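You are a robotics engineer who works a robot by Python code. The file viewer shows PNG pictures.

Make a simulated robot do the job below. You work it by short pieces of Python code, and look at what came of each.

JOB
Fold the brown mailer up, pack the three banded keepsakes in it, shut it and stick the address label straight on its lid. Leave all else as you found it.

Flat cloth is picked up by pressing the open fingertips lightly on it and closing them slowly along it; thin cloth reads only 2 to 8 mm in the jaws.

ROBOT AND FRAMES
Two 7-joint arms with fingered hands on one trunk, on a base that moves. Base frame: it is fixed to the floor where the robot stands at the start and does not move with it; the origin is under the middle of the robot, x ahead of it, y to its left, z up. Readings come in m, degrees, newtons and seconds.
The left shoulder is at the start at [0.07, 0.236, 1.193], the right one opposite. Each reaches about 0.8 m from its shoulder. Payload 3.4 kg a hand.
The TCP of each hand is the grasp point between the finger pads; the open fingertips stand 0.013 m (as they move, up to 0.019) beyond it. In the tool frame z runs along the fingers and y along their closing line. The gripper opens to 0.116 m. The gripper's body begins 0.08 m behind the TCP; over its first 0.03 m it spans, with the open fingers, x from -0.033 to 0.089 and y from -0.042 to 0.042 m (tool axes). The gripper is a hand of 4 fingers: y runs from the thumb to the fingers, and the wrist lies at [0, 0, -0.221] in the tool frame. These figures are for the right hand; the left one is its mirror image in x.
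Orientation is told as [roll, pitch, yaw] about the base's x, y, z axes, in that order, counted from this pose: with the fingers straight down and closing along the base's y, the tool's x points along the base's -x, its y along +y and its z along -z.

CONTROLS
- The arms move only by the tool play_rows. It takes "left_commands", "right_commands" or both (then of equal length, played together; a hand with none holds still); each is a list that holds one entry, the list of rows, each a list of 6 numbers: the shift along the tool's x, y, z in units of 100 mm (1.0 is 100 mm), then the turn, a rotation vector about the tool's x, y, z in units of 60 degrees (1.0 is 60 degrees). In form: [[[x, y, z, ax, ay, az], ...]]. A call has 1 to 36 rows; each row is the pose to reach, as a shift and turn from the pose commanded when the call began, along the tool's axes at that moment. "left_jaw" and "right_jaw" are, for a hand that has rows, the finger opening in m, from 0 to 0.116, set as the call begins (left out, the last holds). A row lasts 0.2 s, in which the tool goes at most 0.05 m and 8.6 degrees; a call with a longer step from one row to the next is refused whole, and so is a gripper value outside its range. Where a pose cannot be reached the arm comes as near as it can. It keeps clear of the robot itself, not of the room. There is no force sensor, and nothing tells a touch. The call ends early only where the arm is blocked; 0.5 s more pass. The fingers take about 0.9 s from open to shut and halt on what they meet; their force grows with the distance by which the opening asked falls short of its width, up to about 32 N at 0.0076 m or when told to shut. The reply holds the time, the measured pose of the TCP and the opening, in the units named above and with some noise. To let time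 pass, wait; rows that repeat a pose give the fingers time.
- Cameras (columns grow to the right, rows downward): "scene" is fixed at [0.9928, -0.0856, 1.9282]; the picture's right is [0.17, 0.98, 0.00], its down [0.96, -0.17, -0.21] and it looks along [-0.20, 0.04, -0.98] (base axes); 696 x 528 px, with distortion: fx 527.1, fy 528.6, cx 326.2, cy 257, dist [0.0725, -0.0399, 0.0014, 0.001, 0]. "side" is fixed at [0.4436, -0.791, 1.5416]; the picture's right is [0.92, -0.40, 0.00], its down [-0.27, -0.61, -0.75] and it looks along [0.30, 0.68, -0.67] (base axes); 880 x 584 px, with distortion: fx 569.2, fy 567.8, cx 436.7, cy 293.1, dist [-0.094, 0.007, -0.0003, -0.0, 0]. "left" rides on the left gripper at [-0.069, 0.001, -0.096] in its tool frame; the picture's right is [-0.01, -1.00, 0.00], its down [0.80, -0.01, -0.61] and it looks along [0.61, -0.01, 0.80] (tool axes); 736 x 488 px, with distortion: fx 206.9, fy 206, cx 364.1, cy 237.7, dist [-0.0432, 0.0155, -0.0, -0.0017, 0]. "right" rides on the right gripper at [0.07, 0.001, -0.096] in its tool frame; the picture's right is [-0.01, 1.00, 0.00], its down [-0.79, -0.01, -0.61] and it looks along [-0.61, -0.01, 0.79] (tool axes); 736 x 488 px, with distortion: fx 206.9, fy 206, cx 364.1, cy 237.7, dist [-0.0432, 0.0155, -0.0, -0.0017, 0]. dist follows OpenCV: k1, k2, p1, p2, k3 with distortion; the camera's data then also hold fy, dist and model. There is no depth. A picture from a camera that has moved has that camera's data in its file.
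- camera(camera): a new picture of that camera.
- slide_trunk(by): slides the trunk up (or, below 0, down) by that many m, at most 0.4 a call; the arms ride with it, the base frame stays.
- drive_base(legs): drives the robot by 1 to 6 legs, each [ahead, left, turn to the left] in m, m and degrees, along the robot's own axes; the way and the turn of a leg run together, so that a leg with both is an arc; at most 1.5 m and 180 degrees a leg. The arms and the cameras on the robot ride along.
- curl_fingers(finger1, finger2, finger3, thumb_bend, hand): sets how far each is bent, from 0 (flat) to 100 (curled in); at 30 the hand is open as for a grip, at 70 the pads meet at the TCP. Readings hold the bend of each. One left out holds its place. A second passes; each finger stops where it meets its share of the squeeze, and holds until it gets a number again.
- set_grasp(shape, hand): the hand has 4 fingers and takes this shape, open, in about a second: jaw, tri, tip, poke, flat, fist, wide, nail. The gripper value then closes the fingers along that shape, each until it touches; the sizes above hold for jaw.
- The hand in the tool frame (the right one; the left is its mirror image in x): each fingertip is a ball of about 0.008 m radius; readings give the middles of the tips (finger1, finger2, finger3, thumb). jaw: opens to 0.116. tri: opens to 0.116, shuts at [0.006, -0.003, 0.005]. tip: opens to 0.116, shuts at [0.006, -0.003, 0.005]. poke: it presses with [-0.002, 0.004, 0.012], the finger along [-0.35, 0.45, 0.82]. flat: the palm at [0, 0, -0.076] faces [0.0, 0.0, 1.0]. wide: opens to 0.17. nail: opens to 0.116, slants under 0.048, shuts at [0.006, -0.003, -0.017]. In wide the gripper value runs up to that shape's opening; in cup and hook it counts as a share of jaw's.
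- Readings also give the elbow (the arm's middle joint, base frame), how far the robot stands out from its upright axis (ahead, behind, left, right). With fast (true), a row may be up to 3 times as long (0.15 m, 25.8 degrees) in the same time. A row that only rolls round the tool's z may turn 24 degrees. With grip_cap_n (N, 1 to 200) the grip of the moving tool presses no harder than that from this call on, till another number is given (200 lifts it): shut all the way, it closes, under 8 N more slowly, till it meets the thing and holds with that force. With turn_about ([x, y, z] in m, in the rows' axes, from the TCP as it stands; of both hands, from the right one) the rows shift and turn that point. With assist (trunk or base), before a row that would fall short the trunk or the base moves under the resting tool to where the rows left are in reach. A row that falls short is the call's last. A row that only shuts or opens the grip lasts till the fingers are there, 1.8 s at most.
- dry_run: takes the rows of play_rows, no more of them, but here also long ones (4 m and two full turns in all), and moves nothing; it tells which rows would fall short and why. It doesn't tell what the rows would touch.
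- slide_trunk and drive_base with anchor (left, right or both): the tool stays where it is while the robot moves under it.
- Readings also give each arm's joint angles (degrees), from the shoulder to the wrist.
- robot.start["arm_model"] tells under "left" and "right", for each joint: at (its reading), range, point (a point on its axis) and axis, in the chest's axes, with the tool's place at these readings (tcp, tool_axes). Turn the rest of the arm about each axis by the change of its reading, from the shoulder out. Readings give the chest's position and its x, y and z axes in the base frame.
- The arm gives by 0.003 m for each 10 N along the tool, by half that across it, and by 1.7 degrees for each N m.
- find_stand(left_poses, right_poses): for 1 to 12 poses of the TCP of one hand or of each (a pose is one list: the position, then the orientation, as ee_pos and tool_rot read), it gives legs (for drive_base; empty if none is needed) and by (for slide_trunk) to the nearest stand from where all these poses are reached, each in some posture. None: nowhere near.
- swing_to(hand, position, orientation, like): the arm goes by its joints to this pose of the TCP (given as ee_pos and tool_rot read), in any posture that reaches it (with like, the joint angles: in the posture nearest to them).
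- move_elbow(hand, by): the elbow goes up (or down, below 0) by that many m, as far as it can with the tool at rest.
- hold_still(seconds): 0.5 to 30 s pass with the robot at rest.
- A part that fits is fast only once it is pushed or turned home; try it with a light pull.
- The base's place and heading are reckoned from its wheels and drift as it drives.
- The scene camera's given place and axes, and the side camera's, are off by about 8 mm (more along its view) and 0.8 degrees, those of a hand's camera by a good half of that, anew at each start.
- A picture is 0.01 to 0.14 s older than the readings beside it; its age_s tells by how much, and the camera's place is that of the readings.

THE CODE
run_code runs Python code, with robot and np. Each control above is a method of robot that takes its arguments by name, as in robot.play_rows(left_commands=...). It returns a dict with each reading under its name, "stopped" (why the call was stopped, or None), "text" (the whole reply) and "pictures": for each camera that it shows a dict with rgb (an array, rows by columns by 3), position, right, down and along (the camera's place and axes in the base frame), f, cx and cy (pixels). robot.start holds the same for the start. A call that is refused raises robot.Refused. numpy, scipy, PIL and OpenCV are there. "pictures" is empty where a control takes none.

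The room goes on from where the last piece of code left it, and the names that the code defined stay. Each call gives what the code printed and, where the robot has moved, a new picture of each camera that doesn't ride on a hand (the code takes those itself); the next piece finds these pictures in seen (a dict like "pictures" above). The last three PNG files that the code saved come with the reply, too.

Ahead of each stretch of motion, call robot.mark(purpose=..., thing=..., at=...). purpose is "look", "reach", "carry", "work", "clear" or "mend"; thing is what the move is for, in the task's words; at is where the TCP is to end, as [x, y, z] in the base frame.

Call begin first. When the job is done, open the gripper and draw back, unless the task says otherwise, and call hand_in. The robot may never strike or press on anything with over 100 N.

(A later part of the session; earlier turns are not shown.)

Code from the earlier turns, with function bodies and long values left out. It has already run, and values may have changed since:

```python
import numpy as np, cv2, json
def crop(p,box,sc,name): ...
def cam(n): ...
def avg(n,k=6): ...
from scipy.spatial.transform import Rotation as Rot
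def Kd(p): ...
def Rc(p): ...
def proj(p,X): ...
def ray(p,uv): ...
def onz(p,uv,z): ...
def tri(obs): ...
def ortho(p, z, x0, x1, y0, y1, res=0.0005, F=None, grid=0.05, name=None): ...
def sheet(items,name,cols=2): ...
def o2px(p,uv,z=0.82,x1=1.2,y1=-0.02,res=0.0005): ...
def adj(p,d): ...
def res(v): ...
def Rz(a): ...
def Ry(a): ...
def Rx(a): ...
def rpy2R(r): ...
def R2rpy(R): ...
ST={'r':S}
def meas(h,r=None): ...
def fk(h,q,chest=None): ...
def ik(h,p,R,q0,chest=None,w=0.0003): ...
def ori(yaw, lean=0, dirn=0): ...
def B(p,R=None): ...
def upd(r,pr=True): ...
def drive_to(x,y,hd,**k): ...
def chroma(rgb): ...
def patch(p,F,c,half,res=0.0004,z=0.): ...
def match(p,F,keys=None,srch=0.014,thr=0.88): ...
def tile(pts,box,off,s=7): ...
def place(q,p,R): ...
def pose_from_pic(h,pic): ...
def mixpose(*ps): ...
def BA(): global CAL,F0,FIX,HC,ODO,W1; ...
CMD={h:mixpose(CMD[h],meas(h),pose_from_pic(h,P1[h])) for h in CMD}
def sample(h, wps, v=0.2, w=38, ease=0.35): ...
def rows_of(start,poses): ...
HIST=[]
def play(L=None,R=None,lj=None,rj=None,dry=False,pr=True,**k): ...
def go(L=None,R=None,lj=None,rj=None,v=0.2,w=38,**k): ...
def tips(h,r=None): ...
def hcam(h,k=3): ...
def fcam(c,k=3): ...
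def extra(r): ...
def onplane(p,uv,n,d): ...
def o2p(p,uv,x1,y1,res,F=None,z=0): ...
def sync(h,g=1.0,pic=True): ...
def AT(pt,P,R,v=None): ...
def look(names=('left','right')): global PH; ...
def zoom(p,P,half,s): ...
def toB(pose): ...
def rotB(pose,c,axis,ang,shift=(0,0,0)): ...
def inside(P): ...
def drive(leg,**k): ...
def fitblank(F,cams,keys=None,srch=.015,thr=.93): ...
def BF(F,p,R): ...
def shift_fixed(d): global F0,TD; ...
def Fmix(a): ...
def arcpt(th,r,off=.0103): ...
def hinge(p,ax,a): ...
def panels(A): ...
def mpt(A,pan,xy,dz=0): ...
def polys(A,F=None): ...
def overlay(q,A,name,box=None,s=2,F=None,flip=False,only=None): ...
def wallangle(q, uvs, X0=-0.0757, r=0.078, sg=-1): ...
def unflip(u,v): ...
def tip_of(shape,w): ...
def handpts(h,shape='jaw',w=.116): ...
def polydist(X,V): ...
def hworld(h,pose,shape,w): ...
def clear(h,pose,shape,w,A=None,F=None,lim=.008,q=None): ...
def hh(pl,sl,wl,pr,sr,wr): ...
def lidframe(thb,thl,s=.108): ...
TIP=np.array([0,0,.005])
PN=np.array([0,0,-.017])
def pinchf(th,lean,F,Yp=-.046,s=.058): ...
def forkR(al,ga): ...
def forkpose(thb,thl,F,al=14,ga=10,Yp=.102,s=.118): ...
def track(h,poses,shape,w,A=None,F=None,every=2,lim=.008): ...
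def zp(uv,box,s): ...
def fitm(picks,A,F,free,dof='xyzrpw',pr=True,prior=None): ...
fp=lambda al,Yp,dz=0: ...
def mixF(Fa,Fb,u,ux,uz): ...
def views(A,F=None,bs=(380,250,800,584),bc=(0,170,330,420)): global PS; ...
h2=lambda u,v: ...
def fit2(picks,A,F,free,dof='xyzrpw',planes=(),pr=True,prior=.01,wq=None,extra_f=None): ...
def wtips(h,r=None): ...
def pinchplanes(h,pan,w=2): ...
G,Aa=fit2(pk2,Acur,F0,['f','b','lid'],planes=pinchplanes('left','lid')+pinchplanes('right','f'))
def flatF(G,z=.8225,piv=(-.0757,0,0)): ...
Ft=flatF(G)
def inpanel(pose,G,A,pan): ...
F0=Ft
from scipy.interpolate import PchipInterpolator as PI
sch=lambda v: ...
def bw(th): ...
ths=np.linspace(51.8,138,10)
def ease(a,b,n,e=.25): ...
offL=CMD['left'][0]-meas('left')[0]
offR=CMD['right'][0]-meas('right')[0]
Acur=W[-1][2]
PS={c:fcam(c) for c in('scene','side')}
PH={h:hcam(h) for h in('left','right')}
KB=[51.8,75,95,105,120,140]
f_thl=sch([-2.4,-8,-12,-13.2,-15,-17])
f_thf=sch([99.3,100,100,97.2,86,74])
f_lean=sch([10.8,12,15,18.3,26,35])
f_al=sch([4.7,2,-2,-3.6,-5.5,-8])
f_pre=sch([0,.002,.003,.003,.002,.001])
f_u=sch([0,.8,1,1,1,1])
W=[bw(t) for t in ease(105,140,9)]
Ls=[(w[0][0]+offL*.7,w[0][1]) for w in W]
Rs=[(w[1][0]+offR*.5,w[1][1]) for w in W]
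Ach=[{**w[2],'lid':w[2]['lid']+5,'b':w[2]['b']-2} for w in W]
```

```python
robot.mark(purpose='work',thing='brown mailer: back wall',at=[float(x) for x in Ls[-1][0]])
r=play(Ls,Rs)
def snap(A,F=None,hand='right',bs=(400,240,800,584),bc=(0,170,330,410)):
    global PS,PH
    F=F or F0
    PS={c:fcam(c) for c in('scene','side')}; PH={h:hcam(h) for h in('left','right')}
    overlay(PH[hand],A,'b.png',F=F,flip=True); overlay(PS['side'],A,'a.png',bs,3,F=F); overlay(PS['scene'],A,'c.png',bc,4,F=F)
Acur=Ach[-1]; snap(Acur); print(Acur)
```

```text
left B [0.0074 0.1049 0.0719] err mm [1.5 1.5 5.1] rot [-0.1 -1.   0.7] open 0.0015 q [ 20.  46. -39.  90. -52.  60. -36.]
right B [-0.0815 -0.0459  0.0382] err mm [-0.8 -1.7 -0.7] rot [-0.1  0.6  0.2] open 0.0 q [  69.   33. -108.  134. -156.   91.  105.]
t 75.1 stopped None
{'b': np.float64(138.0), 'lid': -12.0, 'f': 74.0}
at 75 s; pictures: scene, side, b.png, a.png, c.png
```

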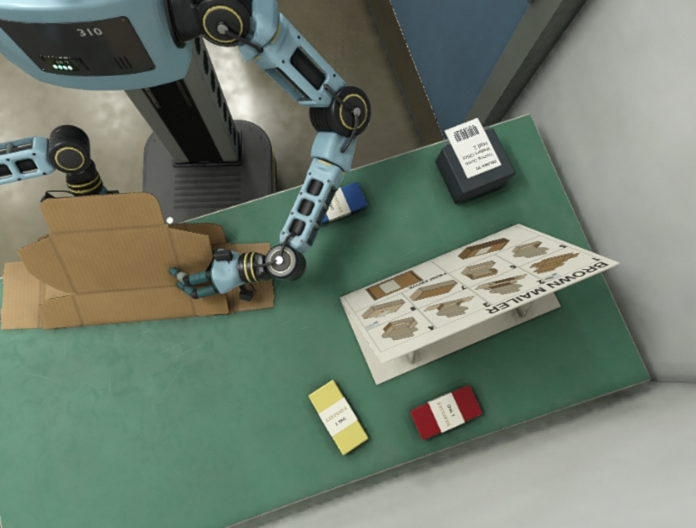

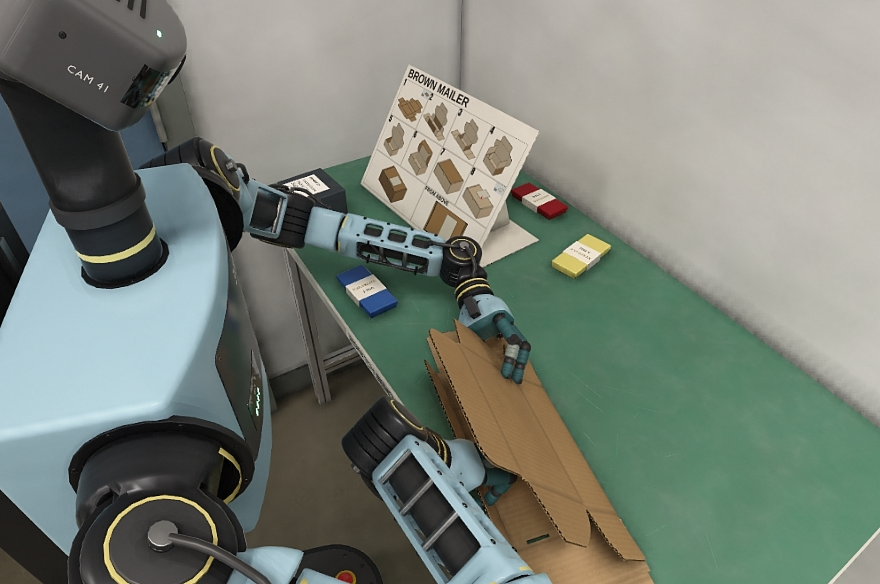

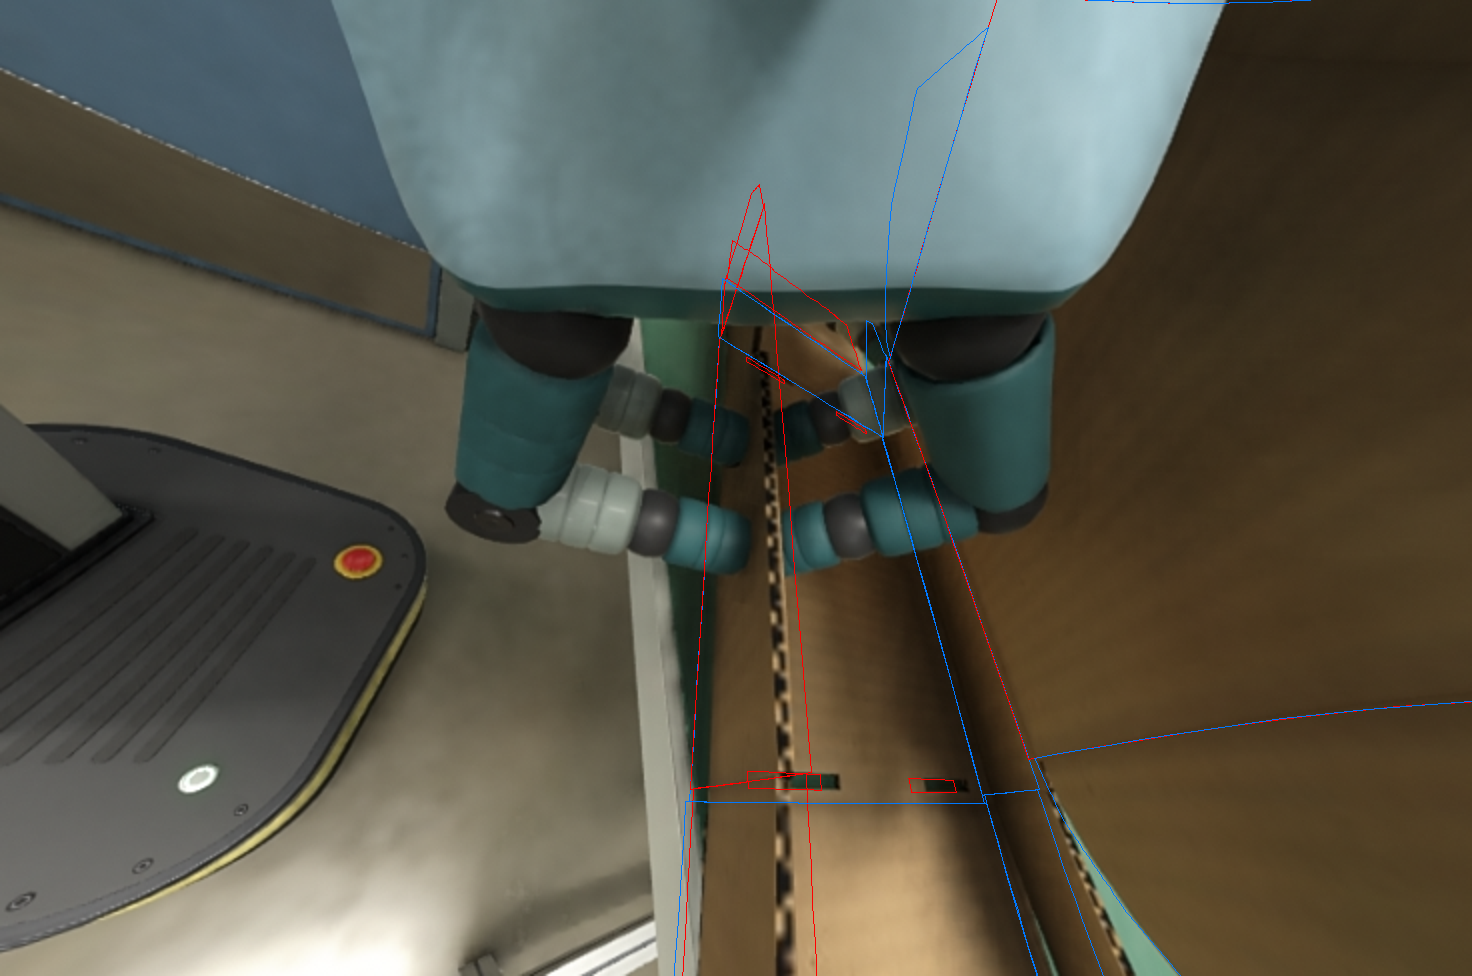

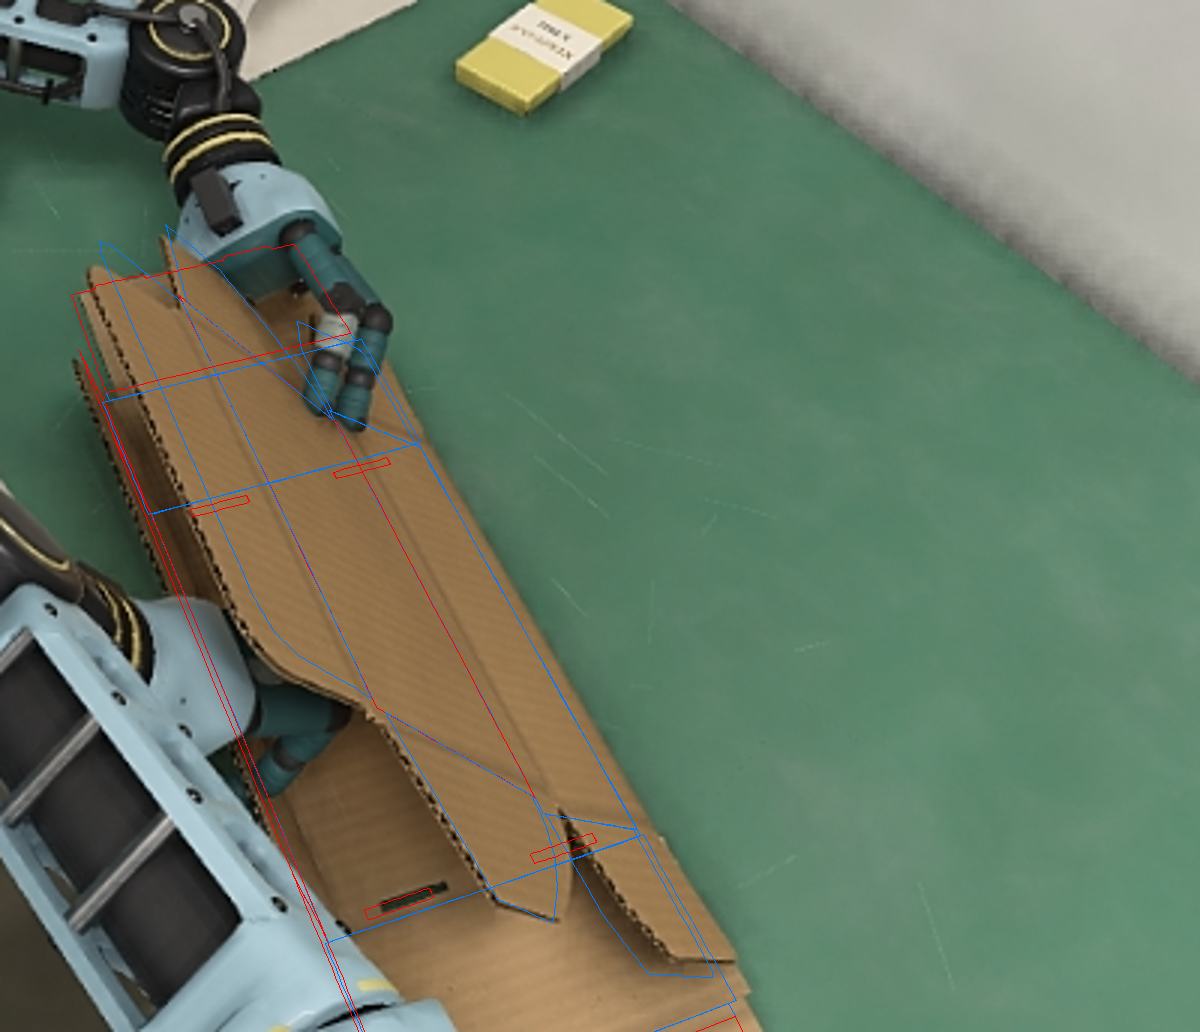

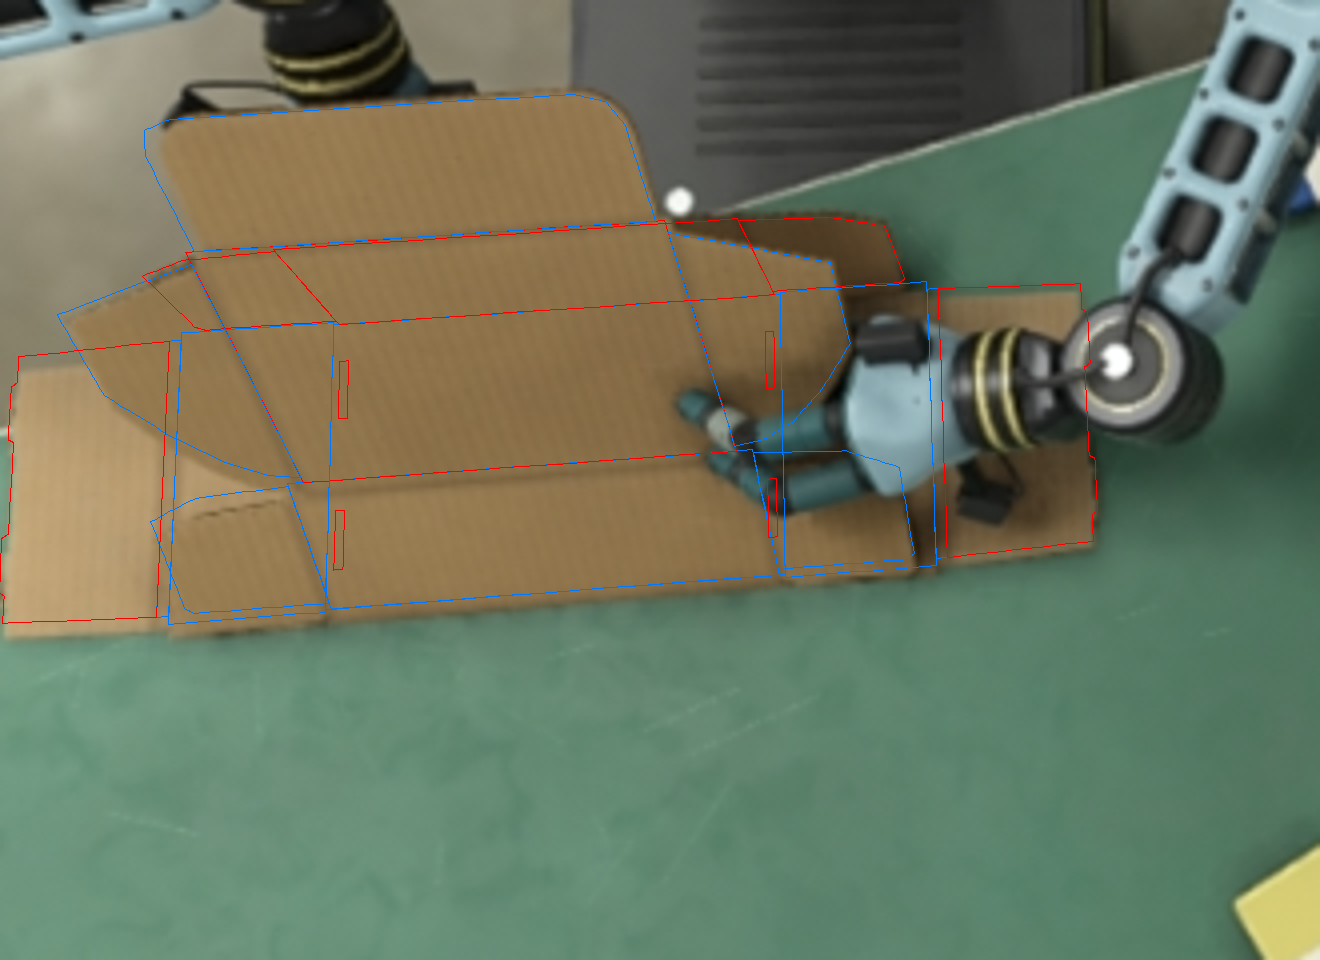

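```python
qs,qd,qr=PS['scene'],PS['side'],PH['right']
S=lambda u,v:zp((u,v),(0,170),4); D=lambda u,v:zp((u,v),(400,240),3)
pk=[(qs,S(1079,292),'iL',(-.070,.280)),(qs,S(1092,549),'iL',(.070,.280)),(qs,S(6,637),'iR',(.070,-.280)),(qs,S(19,369),'iR',(-.070,-.280)),
(qd,D(413,897),'base',(-.04,-.112)),(qr,unflip(946,787),'base',(.04,-.112)),(qr,unflip(839,781),'base',(-.0245,-.112)),
(qd,D(748,991),'oR',(.077,-.197)),(qd,D(735,961),'bR',(.083,-.1865),-.001),(qd,D(677,961),'bR',(.137,-.1865),-.001),(qd,D(560,810),'lid',(.1535,-.107),-.001),(qd,D(497,901),'dR',(.271,-.1765),-.001),(qd,D(558,919),'dR',(.22,-.1765),-.001),
(qr,unflip(1040,760),'lid',(.155,-.107)),(qr,unflip(1125,965),'b',((.1535,-.115),(.149,-.161))),
(qs,S(64,320),'dR',(.271,-.1765)),(qs,S(838,263),'dL',(.271,.1765)),(qs,S(500,478),'b',((.1535,0),(.1535,.1)),-.0025),(qr,unflip(778,700),'f',((-.1535,0),(-.1535,.1)),-.00125)]
G,Aa=fit2(pk,Acur,F0,['f','b','lid'],planes=pinchplanes('left','lid')+pinchplanes('right','f'))
p,R=inpanel(meas('left'),G,Aa,'lid'); print('left tip in lid',(p+R@TIP).round(4),R.round(3).T)
p,R=inpanel(meas('right'),G,Aa,'f'); print('right tip in f',(p+R@PN).round(4))
overlay(qr,Aa,'b.png',F=G,flip=True); overlay(qd,Aa,'a.png',(400,240,800,584),3,F=G); overlay(PH['left'],Aa,'c.png',F=G,flip=True)
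```

```text
pose [ 0.7494 -0.452   0.8224] [-0.55 -0.18 -5.86] {'f': 67.0, 'b': 138.9, 'lid': -8.8} res [0.5 0.8 2.  1.6 0.9 1.  1.2 1.9 2.3 3.6 7.6 0.2 0.9 1.2 2.4 0.7 0.8 1.1 0.6] [ 1.9 -0.5  0.1  1.9]
left tip in lid [ 0.1795  0.0994 -0.0012] [[ 0.975 -0.193 -0.107]
 [ 0.135  0.137  0.981]
 [-0.175 -0.972  0.159]]
right tip in f [-0.1326 -0.0456 -0.0004]
at 75 s; pictures: b.png, a.png, c.png
```

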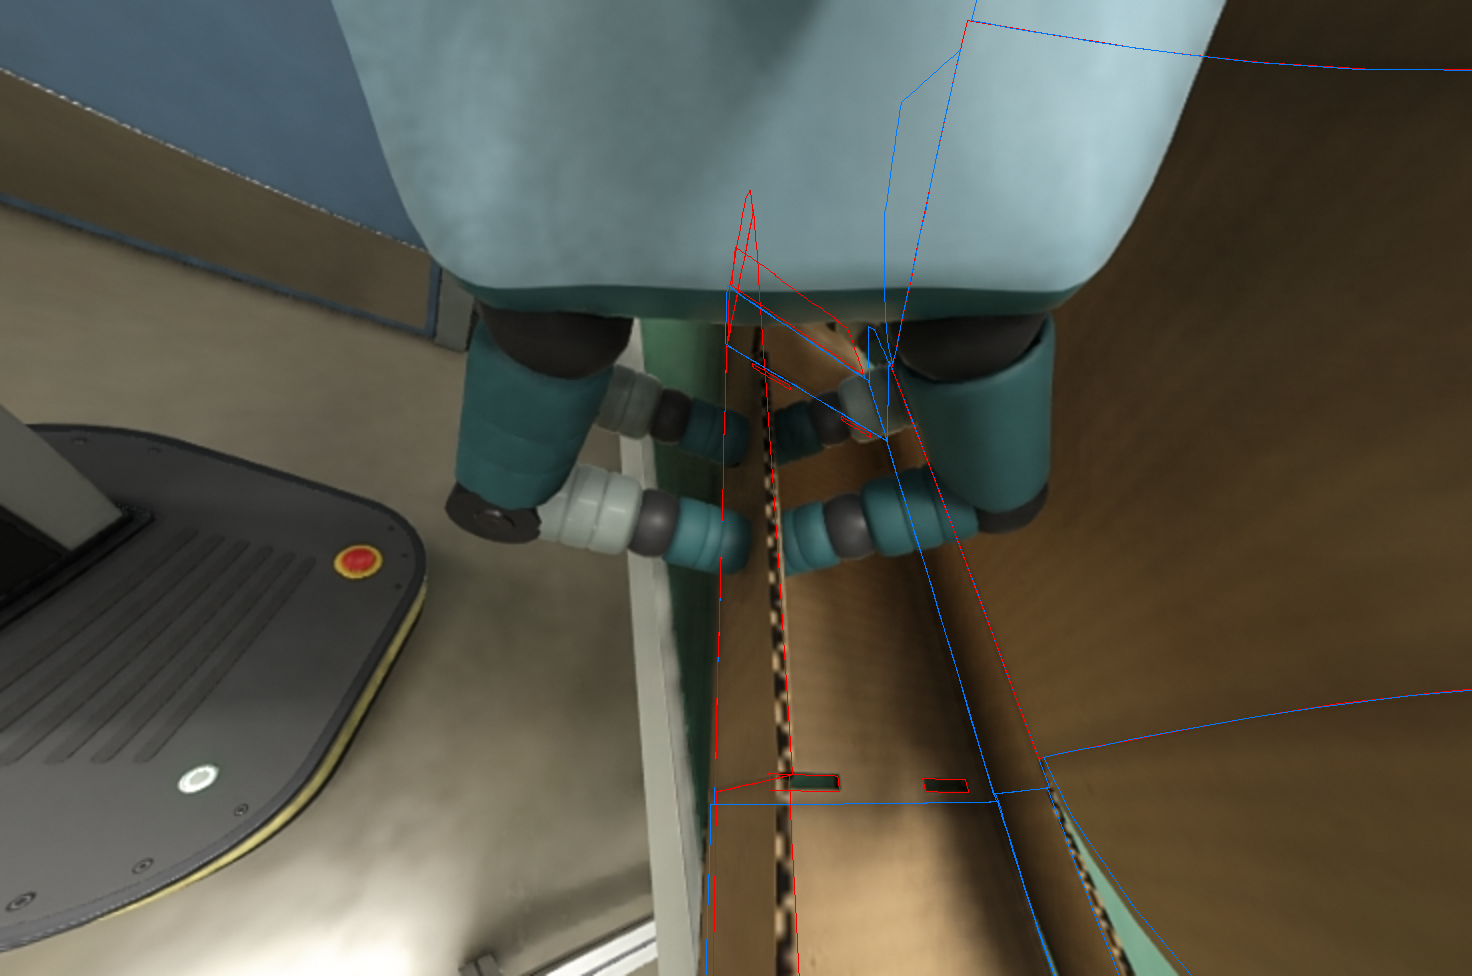

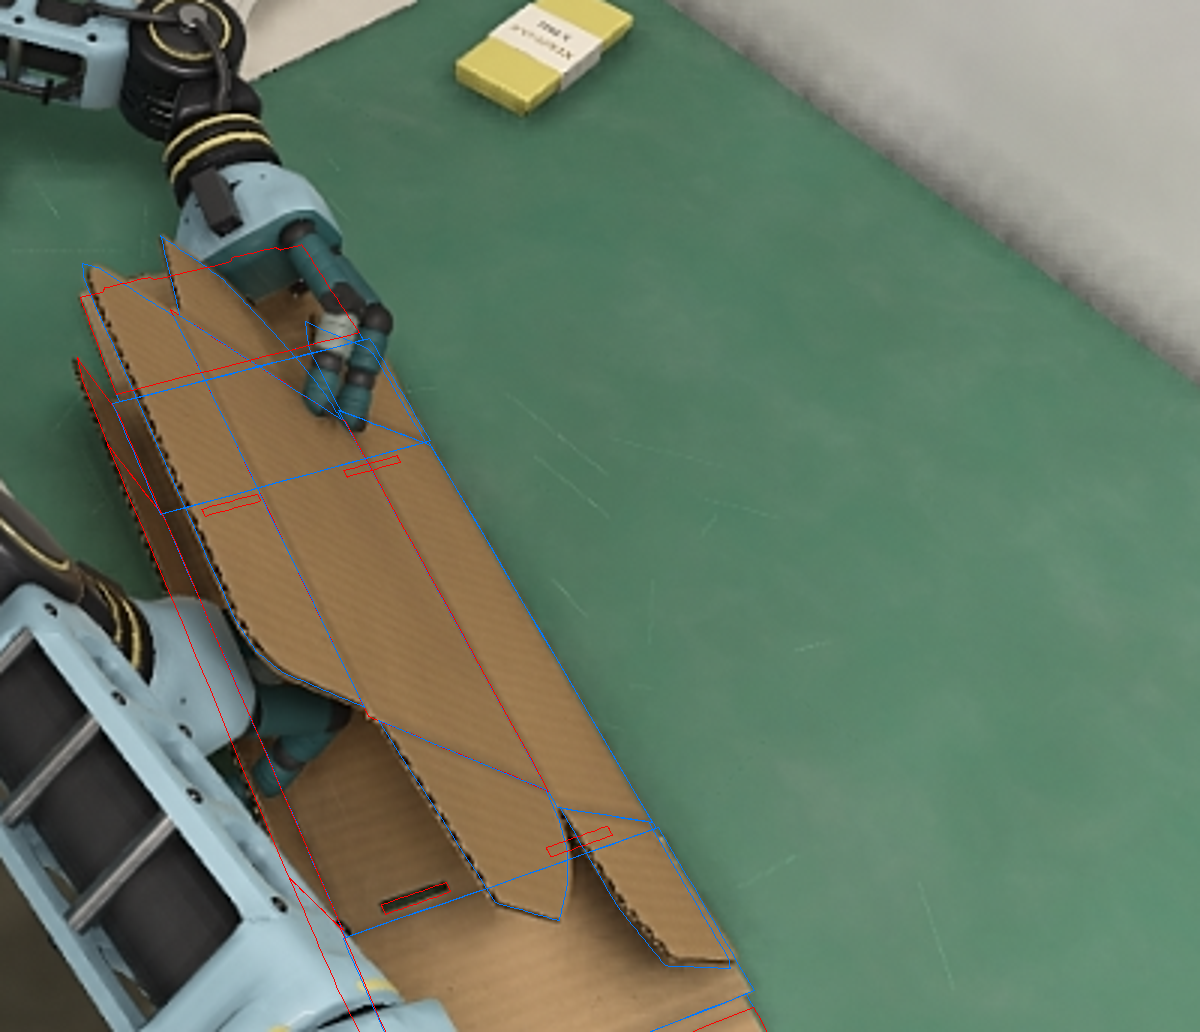

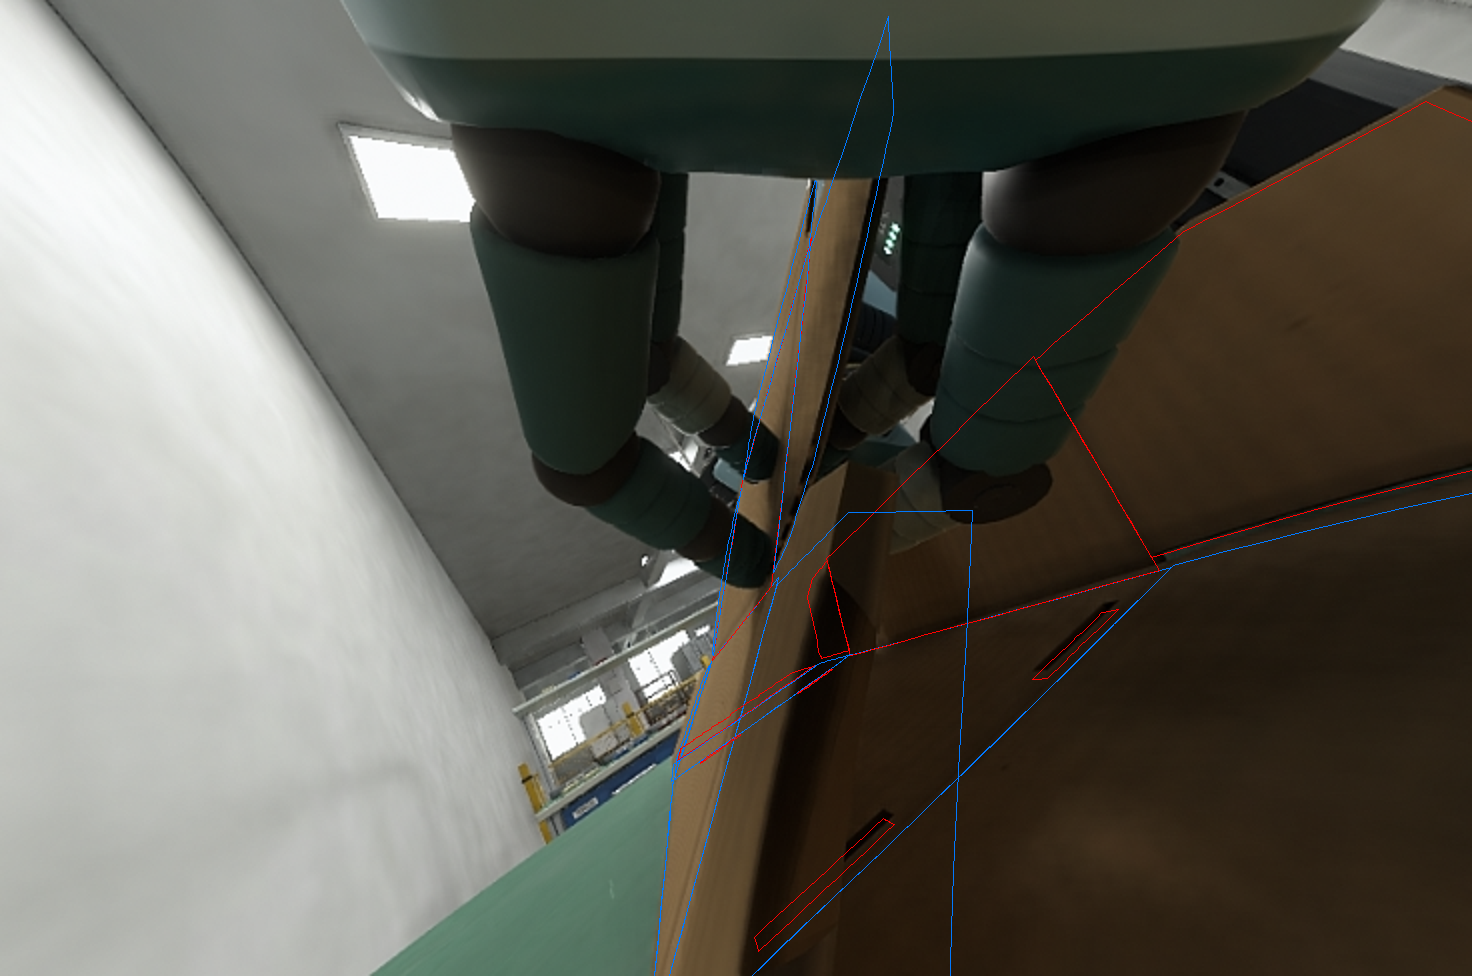

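```python
for i,(r,c) in enumerate(HIST):
    s='%2d t%.1f '%(i,r['t'])
    for h in('left','right'):
        p,R=meas(h,r); e=(p-c[h][0])*1000; s+=' | %s %s e%s tool%s rot%s %s %.4f'%(h[0],p.round(3),e.round(1),(R.T@e).round(1),np.degrees(Rot.from_matrix(R@c[h][1].T).as_rotvec()).round(1),r[h+'_shape'],r[h+'_opening'])
    print(s)
```

```text
0 t8.4  | l [ 0.829 -0.28   0.853] e[-0.3  0.  -1.4] tool[-0.5  0.3  1.3] rot[ 0.  -0.2  0.1] jaw 0.0206 | r [ 0.646 -0.403  0.881] e[-3.   0.2  1.5] tool[-0.3  2.6 -2.1] rot[-0.2 -0.2 -0. ] nail 0.0297
 1 t11.2  | l [ 0.829 -0.274  0.844] e[-0.4  0.7  5.9] tool[ 1.3  0.4 -5.8] rot[ 0.2  0.  -0.1] jaw 0.0199 | r [ 0.665 -0.364  0.816] e[-2.6  0.4  1.9] tool[-0.5  2.2 -2.3] rot[0.3 0.2 0.2] nail 0.0301
 2 t13.3  | l [ 0.829 -0.274  0.844] e[0.1 0.8 4.9] tool[ 0.9 -0.1 -4.8] rot[-0.   0.1 -0. ] jaw 0.0202 | r [ 0.668 -0.364  0.827] e[ 0.3  0.1 -1.1] tool[-0.1 -0.4  1.1] rot[0.3 0.1 0.3] nail 0.0296
 3 t17.3  | l [ 0.873 -0.281  0.861] e[0.9 0.4 3.8] tool[-0.3 -0.9 -3.8] rot[-0.   0.4 -0.1] jaw 0.1160 | r [ 0.61  -0.421  0.826] e[ 1.2  0.7 -1.9] tool[-0.9 -1.2  1.8] rot[0.3 0.2 0.4] nail 0.0296
 4 t20.1  | l [ 0.872 -0.281  0.816] e[-1.3  0.2  1.4] tool[-0.3  1.3 -1.4] rot[-0.1 -0.2  0. ] wide 0.1700 | r [ 0.61  -0.421  0.826] e[ 0.   0.6 -1.4] tool[-0.6 -0.1  1.4] rot[ 0.  -0.   0.1] nail 0.0296
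 5 t23.2  | l [ 0.83  -0.375  0.815] e[-0.2  0.5  2.9] tool[-0.5  0.2 -2.9] rot[ 0.  -0.4  0.2] wide 0.1697 | r [ 0.61  -0.421  0.826] e[-0.1  0.7 -1.3] tool[-0.6  0.1  1.3] rot[-0.1 -0.   0.1] nail 0.0296
 6 t25.9  | l [ 0.776 -0.148  0.843] e[-1.9 -1.6  0.6] tool[ 1.5  2.  -0.6] rot[ 0.1 -0.2  0.1] wide 0.1698 | r [ 0.799 -0.6    0.857] e[-1.   2.9 -0.4] tool[-2.9  0.9  0.5] rot[ 0.1  0.  -0.1] nail 0.1158
 7 t31.5  | l [ 0.759 -0.219  0.814] e[-0.1  1.3  1.8] tool[-1.3  0.2 -1.8] rot[-0.2  0.1  0.2] wide 0.1699 | r [ 0.694 -0.665  0.813] e[ 0.1 -3.   0.9] tool[ 2.9 -0.5 -0.9] rot[ 0.1 -0.4  0.3] wide 0.1698
 8 t34.4  | l [ 0.829 -0.342  0.815] e[0.2 1.6 2.4] tool[-1.6  0.  -2.4] rot[-0.1  0.2  0.3] wide 0.1699 | r [ 0.601 -0.459  0.859] e[-1.4 -0.1 -1.8] tool[0.3 1.9 1.3] rot[-0.1  0.  -0. ] wide 0.1661
 9 t40.0  | l [ 0.829 -0.342  0.816] e[0.5 1.8 3.5] tool[-1.8 -0.2 -3.5] rot[-0.1 -0.1  0.5] wide 0.1688 | r [ 0.708 -0.475  0.864] e[-1.  -1.5 -0.2] tool[1.6 0.8 0.2] rot[ 0.  -0.4  0.5] nail 0.0434
10 t42.3  | l [ 0.829 -0.341  0.814] e[0.7 2.1 4. ] tool[-2.1 -0.4 -4. ] rot[-0.2  0.3  0.9] wide 0.1700 | r [ 0.749 -0.478  0.866] e[-0.6 -1.8  0.2] tool[ 1.8  0.5 -0.2] rot[-0.1 -0.1  0.1] nail 0.0436
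11 t45.1  | l [ 0.829 -0.341  0.814] e[0.2 2.2 4.1] tool[-2.2  0.1 -4.1] rot[0.  0.3 0.5] wide 0.1700 | r [ 0.706 -0.481  0.866] e[ 2.5 -0.6 -0.9] tool[ 0.6 -2.5  1. ] rot[ 0.2 -0.1 -0. ] nail 0.0439
12 t47.3  | l [ 0.872 -0.354  0.853] e[-0.5  0.4  0.3] tool[-0.4  0.5 -0.3] rot[-0.1  0.1 -0.1] wide 0.1700 | r [ 0.695 -0.48   0.869] e[ 1.3  0.5 -0.2] tool[-0.5 -1.3  0.3] rot[ 0.2 -0.1 -0. ] nail 0.1008
13 t51.9  | l [ 0.873 -0.354  0.834] e[0.4 0.1 4.5] tool[-0.1 -0.4 -4.5] rot[0.2 0.1 0.5] jaw 0.1151 | r [ 0.78  -0.481  0.853] e[-1.6 -1.7  4.8] tool[ 1.6  1.7 -4.8] rot[-0.1  0.2  0.7] nail 0.0441
14 t54.2  | l [ 0.873 -0.355  0.833] e[ 1.2 -0.9  4.3] tool[ 0.9 -1.2 -4.3] rot[0.  0.  0.2] jaw 0.1147 | r [ 0.703 -0.484  0.865] e[-0.1 -1.1 -0.9] tool[1.1 0.1 1. ] rot[-0.1 -0.1  0.2] nail 0.0442
15 t55.9  | l [ 0.873 -0.355  0.833] e[ 1.2 -0.9  4.3] tool[ 0.9 -1.2 -4.3] rot[0.1 0.  0.2] jaw 0.1157 | r [ 0.697 -0.483  0.862] e[ 0.1 -0.   0.8] tool[ 0.  -0.3 -0.7] rot[-0.1 -0.1  0.1] nail 0.0000
16 t60.4  | l [ 0.828 -0.285  0.992] e[ 0.8  0.4 -0.1] tool[ 0.6 -0.6 -0.3] rot[0.2 0.1 0.4] jaw 0.0360 | r [ 0.568 -0.506  1.02 ] e[1.1 1.5 0.8] tool[-1.7 -0.9 -0.8] rot[-0.  -0.2  0.1] nail 0.0000
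17 t64.7  | l [ 0.828 -0.391  0.884] e[ 0.7 -0.7 -1.8] tool[ 1.4 -1.3  0.5] rot[-0.3  0.2 -0.2] jaw 0.0360 | r [ 0.569 -0.506  1.02 ] e[1.2 1.1 1.2] tool[-1.3 -1.  -1.2] rot[-0.1 -0.2  0.1] nail 0.0000
18 t65.9  | l [ 0.825 -0.394  0.886] e[-1.5 -1.7  0.5] tool[-1.   0.4  2.1] rot[-0.3  0.2 -0.2] jaw 0.0049 | r [ 0.569 -0.506  1.02 ] e[0.6 0.8 0.3] tool[-0.8 -0.5 -0.3] rot[-0.1 -0.1  0. ] nail 0.0000
19 t69.9  | l [ 0.887 -0.362  0.915] e[-1.1  1.9  4.1] tool[ 2.1  3.3 -2.5] rot[-0.1 -0.4  0.4] jaw 0.0007 | r [ 0.67  -0.488  0.862] e[-4.1 -1.1  0.9] tool[ 1.6  3.7 -1.6] rot[0.1 0.7 0.9] nail 0.0000
20 t72.8  | l [ 0.81  -0.353  0.923] e[-0.2  1.6  7.5] tool[ 7.1  0.2 -2.9] rot[-0.1 -0.8  0.4] jaw 0.0007 | r [ 0.669 -0.489  0.864] e[-6.5 -0.9  3.6] tool[ 1.6  5.1 -5.3] rot[0.2 1.  0.3] nail 0.0000
21 t75.1  | l [ 0.761 -0.348  0.894] e[1.7 1.3 5.1] tool[ 3.  -3.8 -2.6] rot[-0.1 -1.   0.7] jaw 0.0015 | r [ 0.656 -0.488  0.861] e[-1.  -1.6 -0.7] tool[1.7 1.1 0.1] rot[-0.1  0.6  0.2] nail 0.0000
at 75 s; pictures: none, as the robot has not moved
```

```python
G1,A1=G,Aa
Fs=flatF(G1); Fg=(Fs[0]+Fs[1]@[-.025,0,0],Fs[1]); F0=Fg
print(Fg[0],inside(np.array([B([0,0,0]),B([-.07,-.28,0]),B([-.05,-.25,0]),B([-.0757,-.118,0]),B([-.04,-.112,0]),B([-.0757,.118,0])])).round(3))
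def tq(h,poses,q=None,shape='jaw',w=0.,A=None,lim=.008):
    q=ST['r'][h+'_joint angles'] if q is None else q
    for p in poses:
        q,e,a=ik(h,*p,q); print('  ',q.round(0),round(e,1),round(a,1),clear(h,p,shape,w,A,F0,lim=lim,q=q))
    return q
P=[B([-.09,-.05,.04],ori(90,20,180)),B([-.11,-.10,.10],ori(60,25,225)),B([-.12,-.17,.06],ori(15,45,255)),B([-.04,-.09,.035],ori(0,55,270)),B([.12,-.17,.04],ori(0,55,270)),B([.04,-.09,.035],ori(0,55,270)),
B([-.05,-.30,.02],ori(-10,65,260)),B([-.07,-.26,-.055],ori(-25,78,245)),B([-.075,-.21,.05],ori(-10,80,260)),B([-.08,-.13,.08],ori(0,78,270)),B([-.07,-.10,.065],ori(0,45,270)),B([-.07,-.115,.025],ori(0,0,270))]
tq('right',P)
```

```text
[ 0.7245 -0.4494  0.8225] [ 0.083 -0.051 -0.025 -0.019  0.017  0.037]
   [  70.   36. -101.  133. -137.   88.   98.] 0.0 0.0 []
   [  77.   67.  -95.  144. -117.   64.  108.] 14.4 3.8 []
   [  71.   94. -107.  133.  -69.   33.   83.] 0.0 0.0 []
   [  66.   64. -100.  106.  -44.   39.   90.] 0.0 0.0 []
   [ 68.  39. -91.  49. -34.  71.  75.] 0.0 0.0 []
   [ 67.  51. -96.  85. -39.  48.  87.] 0.0 0.0 []
   [ 53.  77. -95.  79. -14.  67.  53.] 0.0 0.0 []
   [ 30.  67. -91.  72.  14.  64.  28.] 0.0 0.0 []
   [ 42.  77. -88.  93.  -2.  63.  45.] 0.0 0.0 []
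   [ 49.  73. -89. 103. -14.  56.  57.] 0.0 0.0 []
   [ 67.  71. -94. 120. -68.  43. 116.] 0.0 0.0 []
   [  80.   46. -103.  121. -107.   76.  165.] 0.0 0.0 []
at 75 s; pictures: none, as the robot has not moved
```

```python
Fg=(Fs[0]+Fs[1]@[-.018,0,0],Fs[1]); F0=Fg
def blend(seq,p0,frac=.5):
    # take the mismatch between the first planned pose and the pose commanded now out over the first part of the way
    dp=p0[0]-seq[0][0]; dr=Rot.from_matrix(p0[1]@seq[0][1].T).as_rotvec(); n=len(seq)-1; out=[]
    for i,(p,R) in enumerate(seq):
        u=max(0,1-i/(n*frac)); u=u*u*(3-2*u); out.append((p+dp*u,Rot.from_rotvec(dr*u).as_matrix()@R))
    print('mismatch',(dp*1000).round(1),np.degrees(dr).round(1)); return out[1:]
us=np.r_[0,ease(0,1,14)]; Ls=[];Rs=[];As=[]
for u in us:
    th=138+(72-138)*u; thl=np.interp(u,[0,1],[-15,-6]); s=np.clip((u-.25)/.65,0,1); s=s*s*(3-2*s); F=mixF(Fs,Fg,s,s,s)
    L=forkpose(th,thl,F,np.interp(u,[0,1],[-8,0]),10.5,.0997,.102); Rr=pinchf(np.interp(u,[0,.4,1],[68,73,71]),np.interp(u,[0,.5,1],[35,24,19]),F,-.0452,.0565)
    Ls.append((L[0]-[0,0,.002*np.clip((u-.85)/.15,0,1)],L[1])); Rs.append(Rr); As.append(dict(b=th,lid=thl,f=71))
Ls=blend(Ls,CMD['left'],.4); Rs=blend(Rs,CMD['right'],.4)
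track('right',Rs,'nail',.002,None,None,every=4); track('left',Ls,'jaw',.002,None,None,every=4)
robot.mark(purpose='work',thing='brown mailer: back wall',at=[float(x) for x in Ls[-1][0]])
r=play(Ls,Rs); Acur=As[-1]; snap(Acur)
```

```text
mismatch [-6.3 -0.5 -7.3] [-0.  -0.  -0.4]
mismatch [0.4 1.7 0.9] [ 0.   0.  -0.4]
  r 0 [  70.   33. -107.  133. -156.   91.  105.] 0.0 0.0 []
  r 4 [  71.   34. -104.  131. -146.   87.  101.] 0.0 0.0 []
  r 8 [  71.   35. -101.  131. -139.   87.   98.] 0.0 0.0 []
  r 12 [  71.   35. -100.  131. -135.   87.   97.] 0.0 0.0 []
  r 13 [  71.   35. -100.  131. -135.   87.   97.] 0.0 0.0 []
  l 0 [ 22.  44. -40.  87. -52.  62. -35.] 0.0 0.0 []
  l 4 [ 30.  42. -43.  80. -49.  66. -18.] 0.0 0.0 []
  l 8 [ 38.  38. -46.  70. -46.  71.   2.] 0.0 0.0 []
  l 12 [ 45.  31. -49.  55. -45.  76.  14.] 0.0 0.0 []
  l 13 [ 45.  31. -50.  54. -45.  77.  14.] 0.0 0.0 []
left B [0.1092 0.1059 0.0972] err mm [-1.9  1.3  2.8] rot [ 0.  0. -0.] open 0.0007 q [ 44.  33. -50.  58. -44.  75.  15.]
right B [-0.0913 -0.0441  0.036 ] err mm [-1.5  1.1 -0.9] rot [0.1 0.1 0.3] open 0.0 q [  70.   35. -100.  132. -136.   88.   98.]
t 78.6 stopped None
at 79 s; pictures: scene, side, b.png, a.png, c.png
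```

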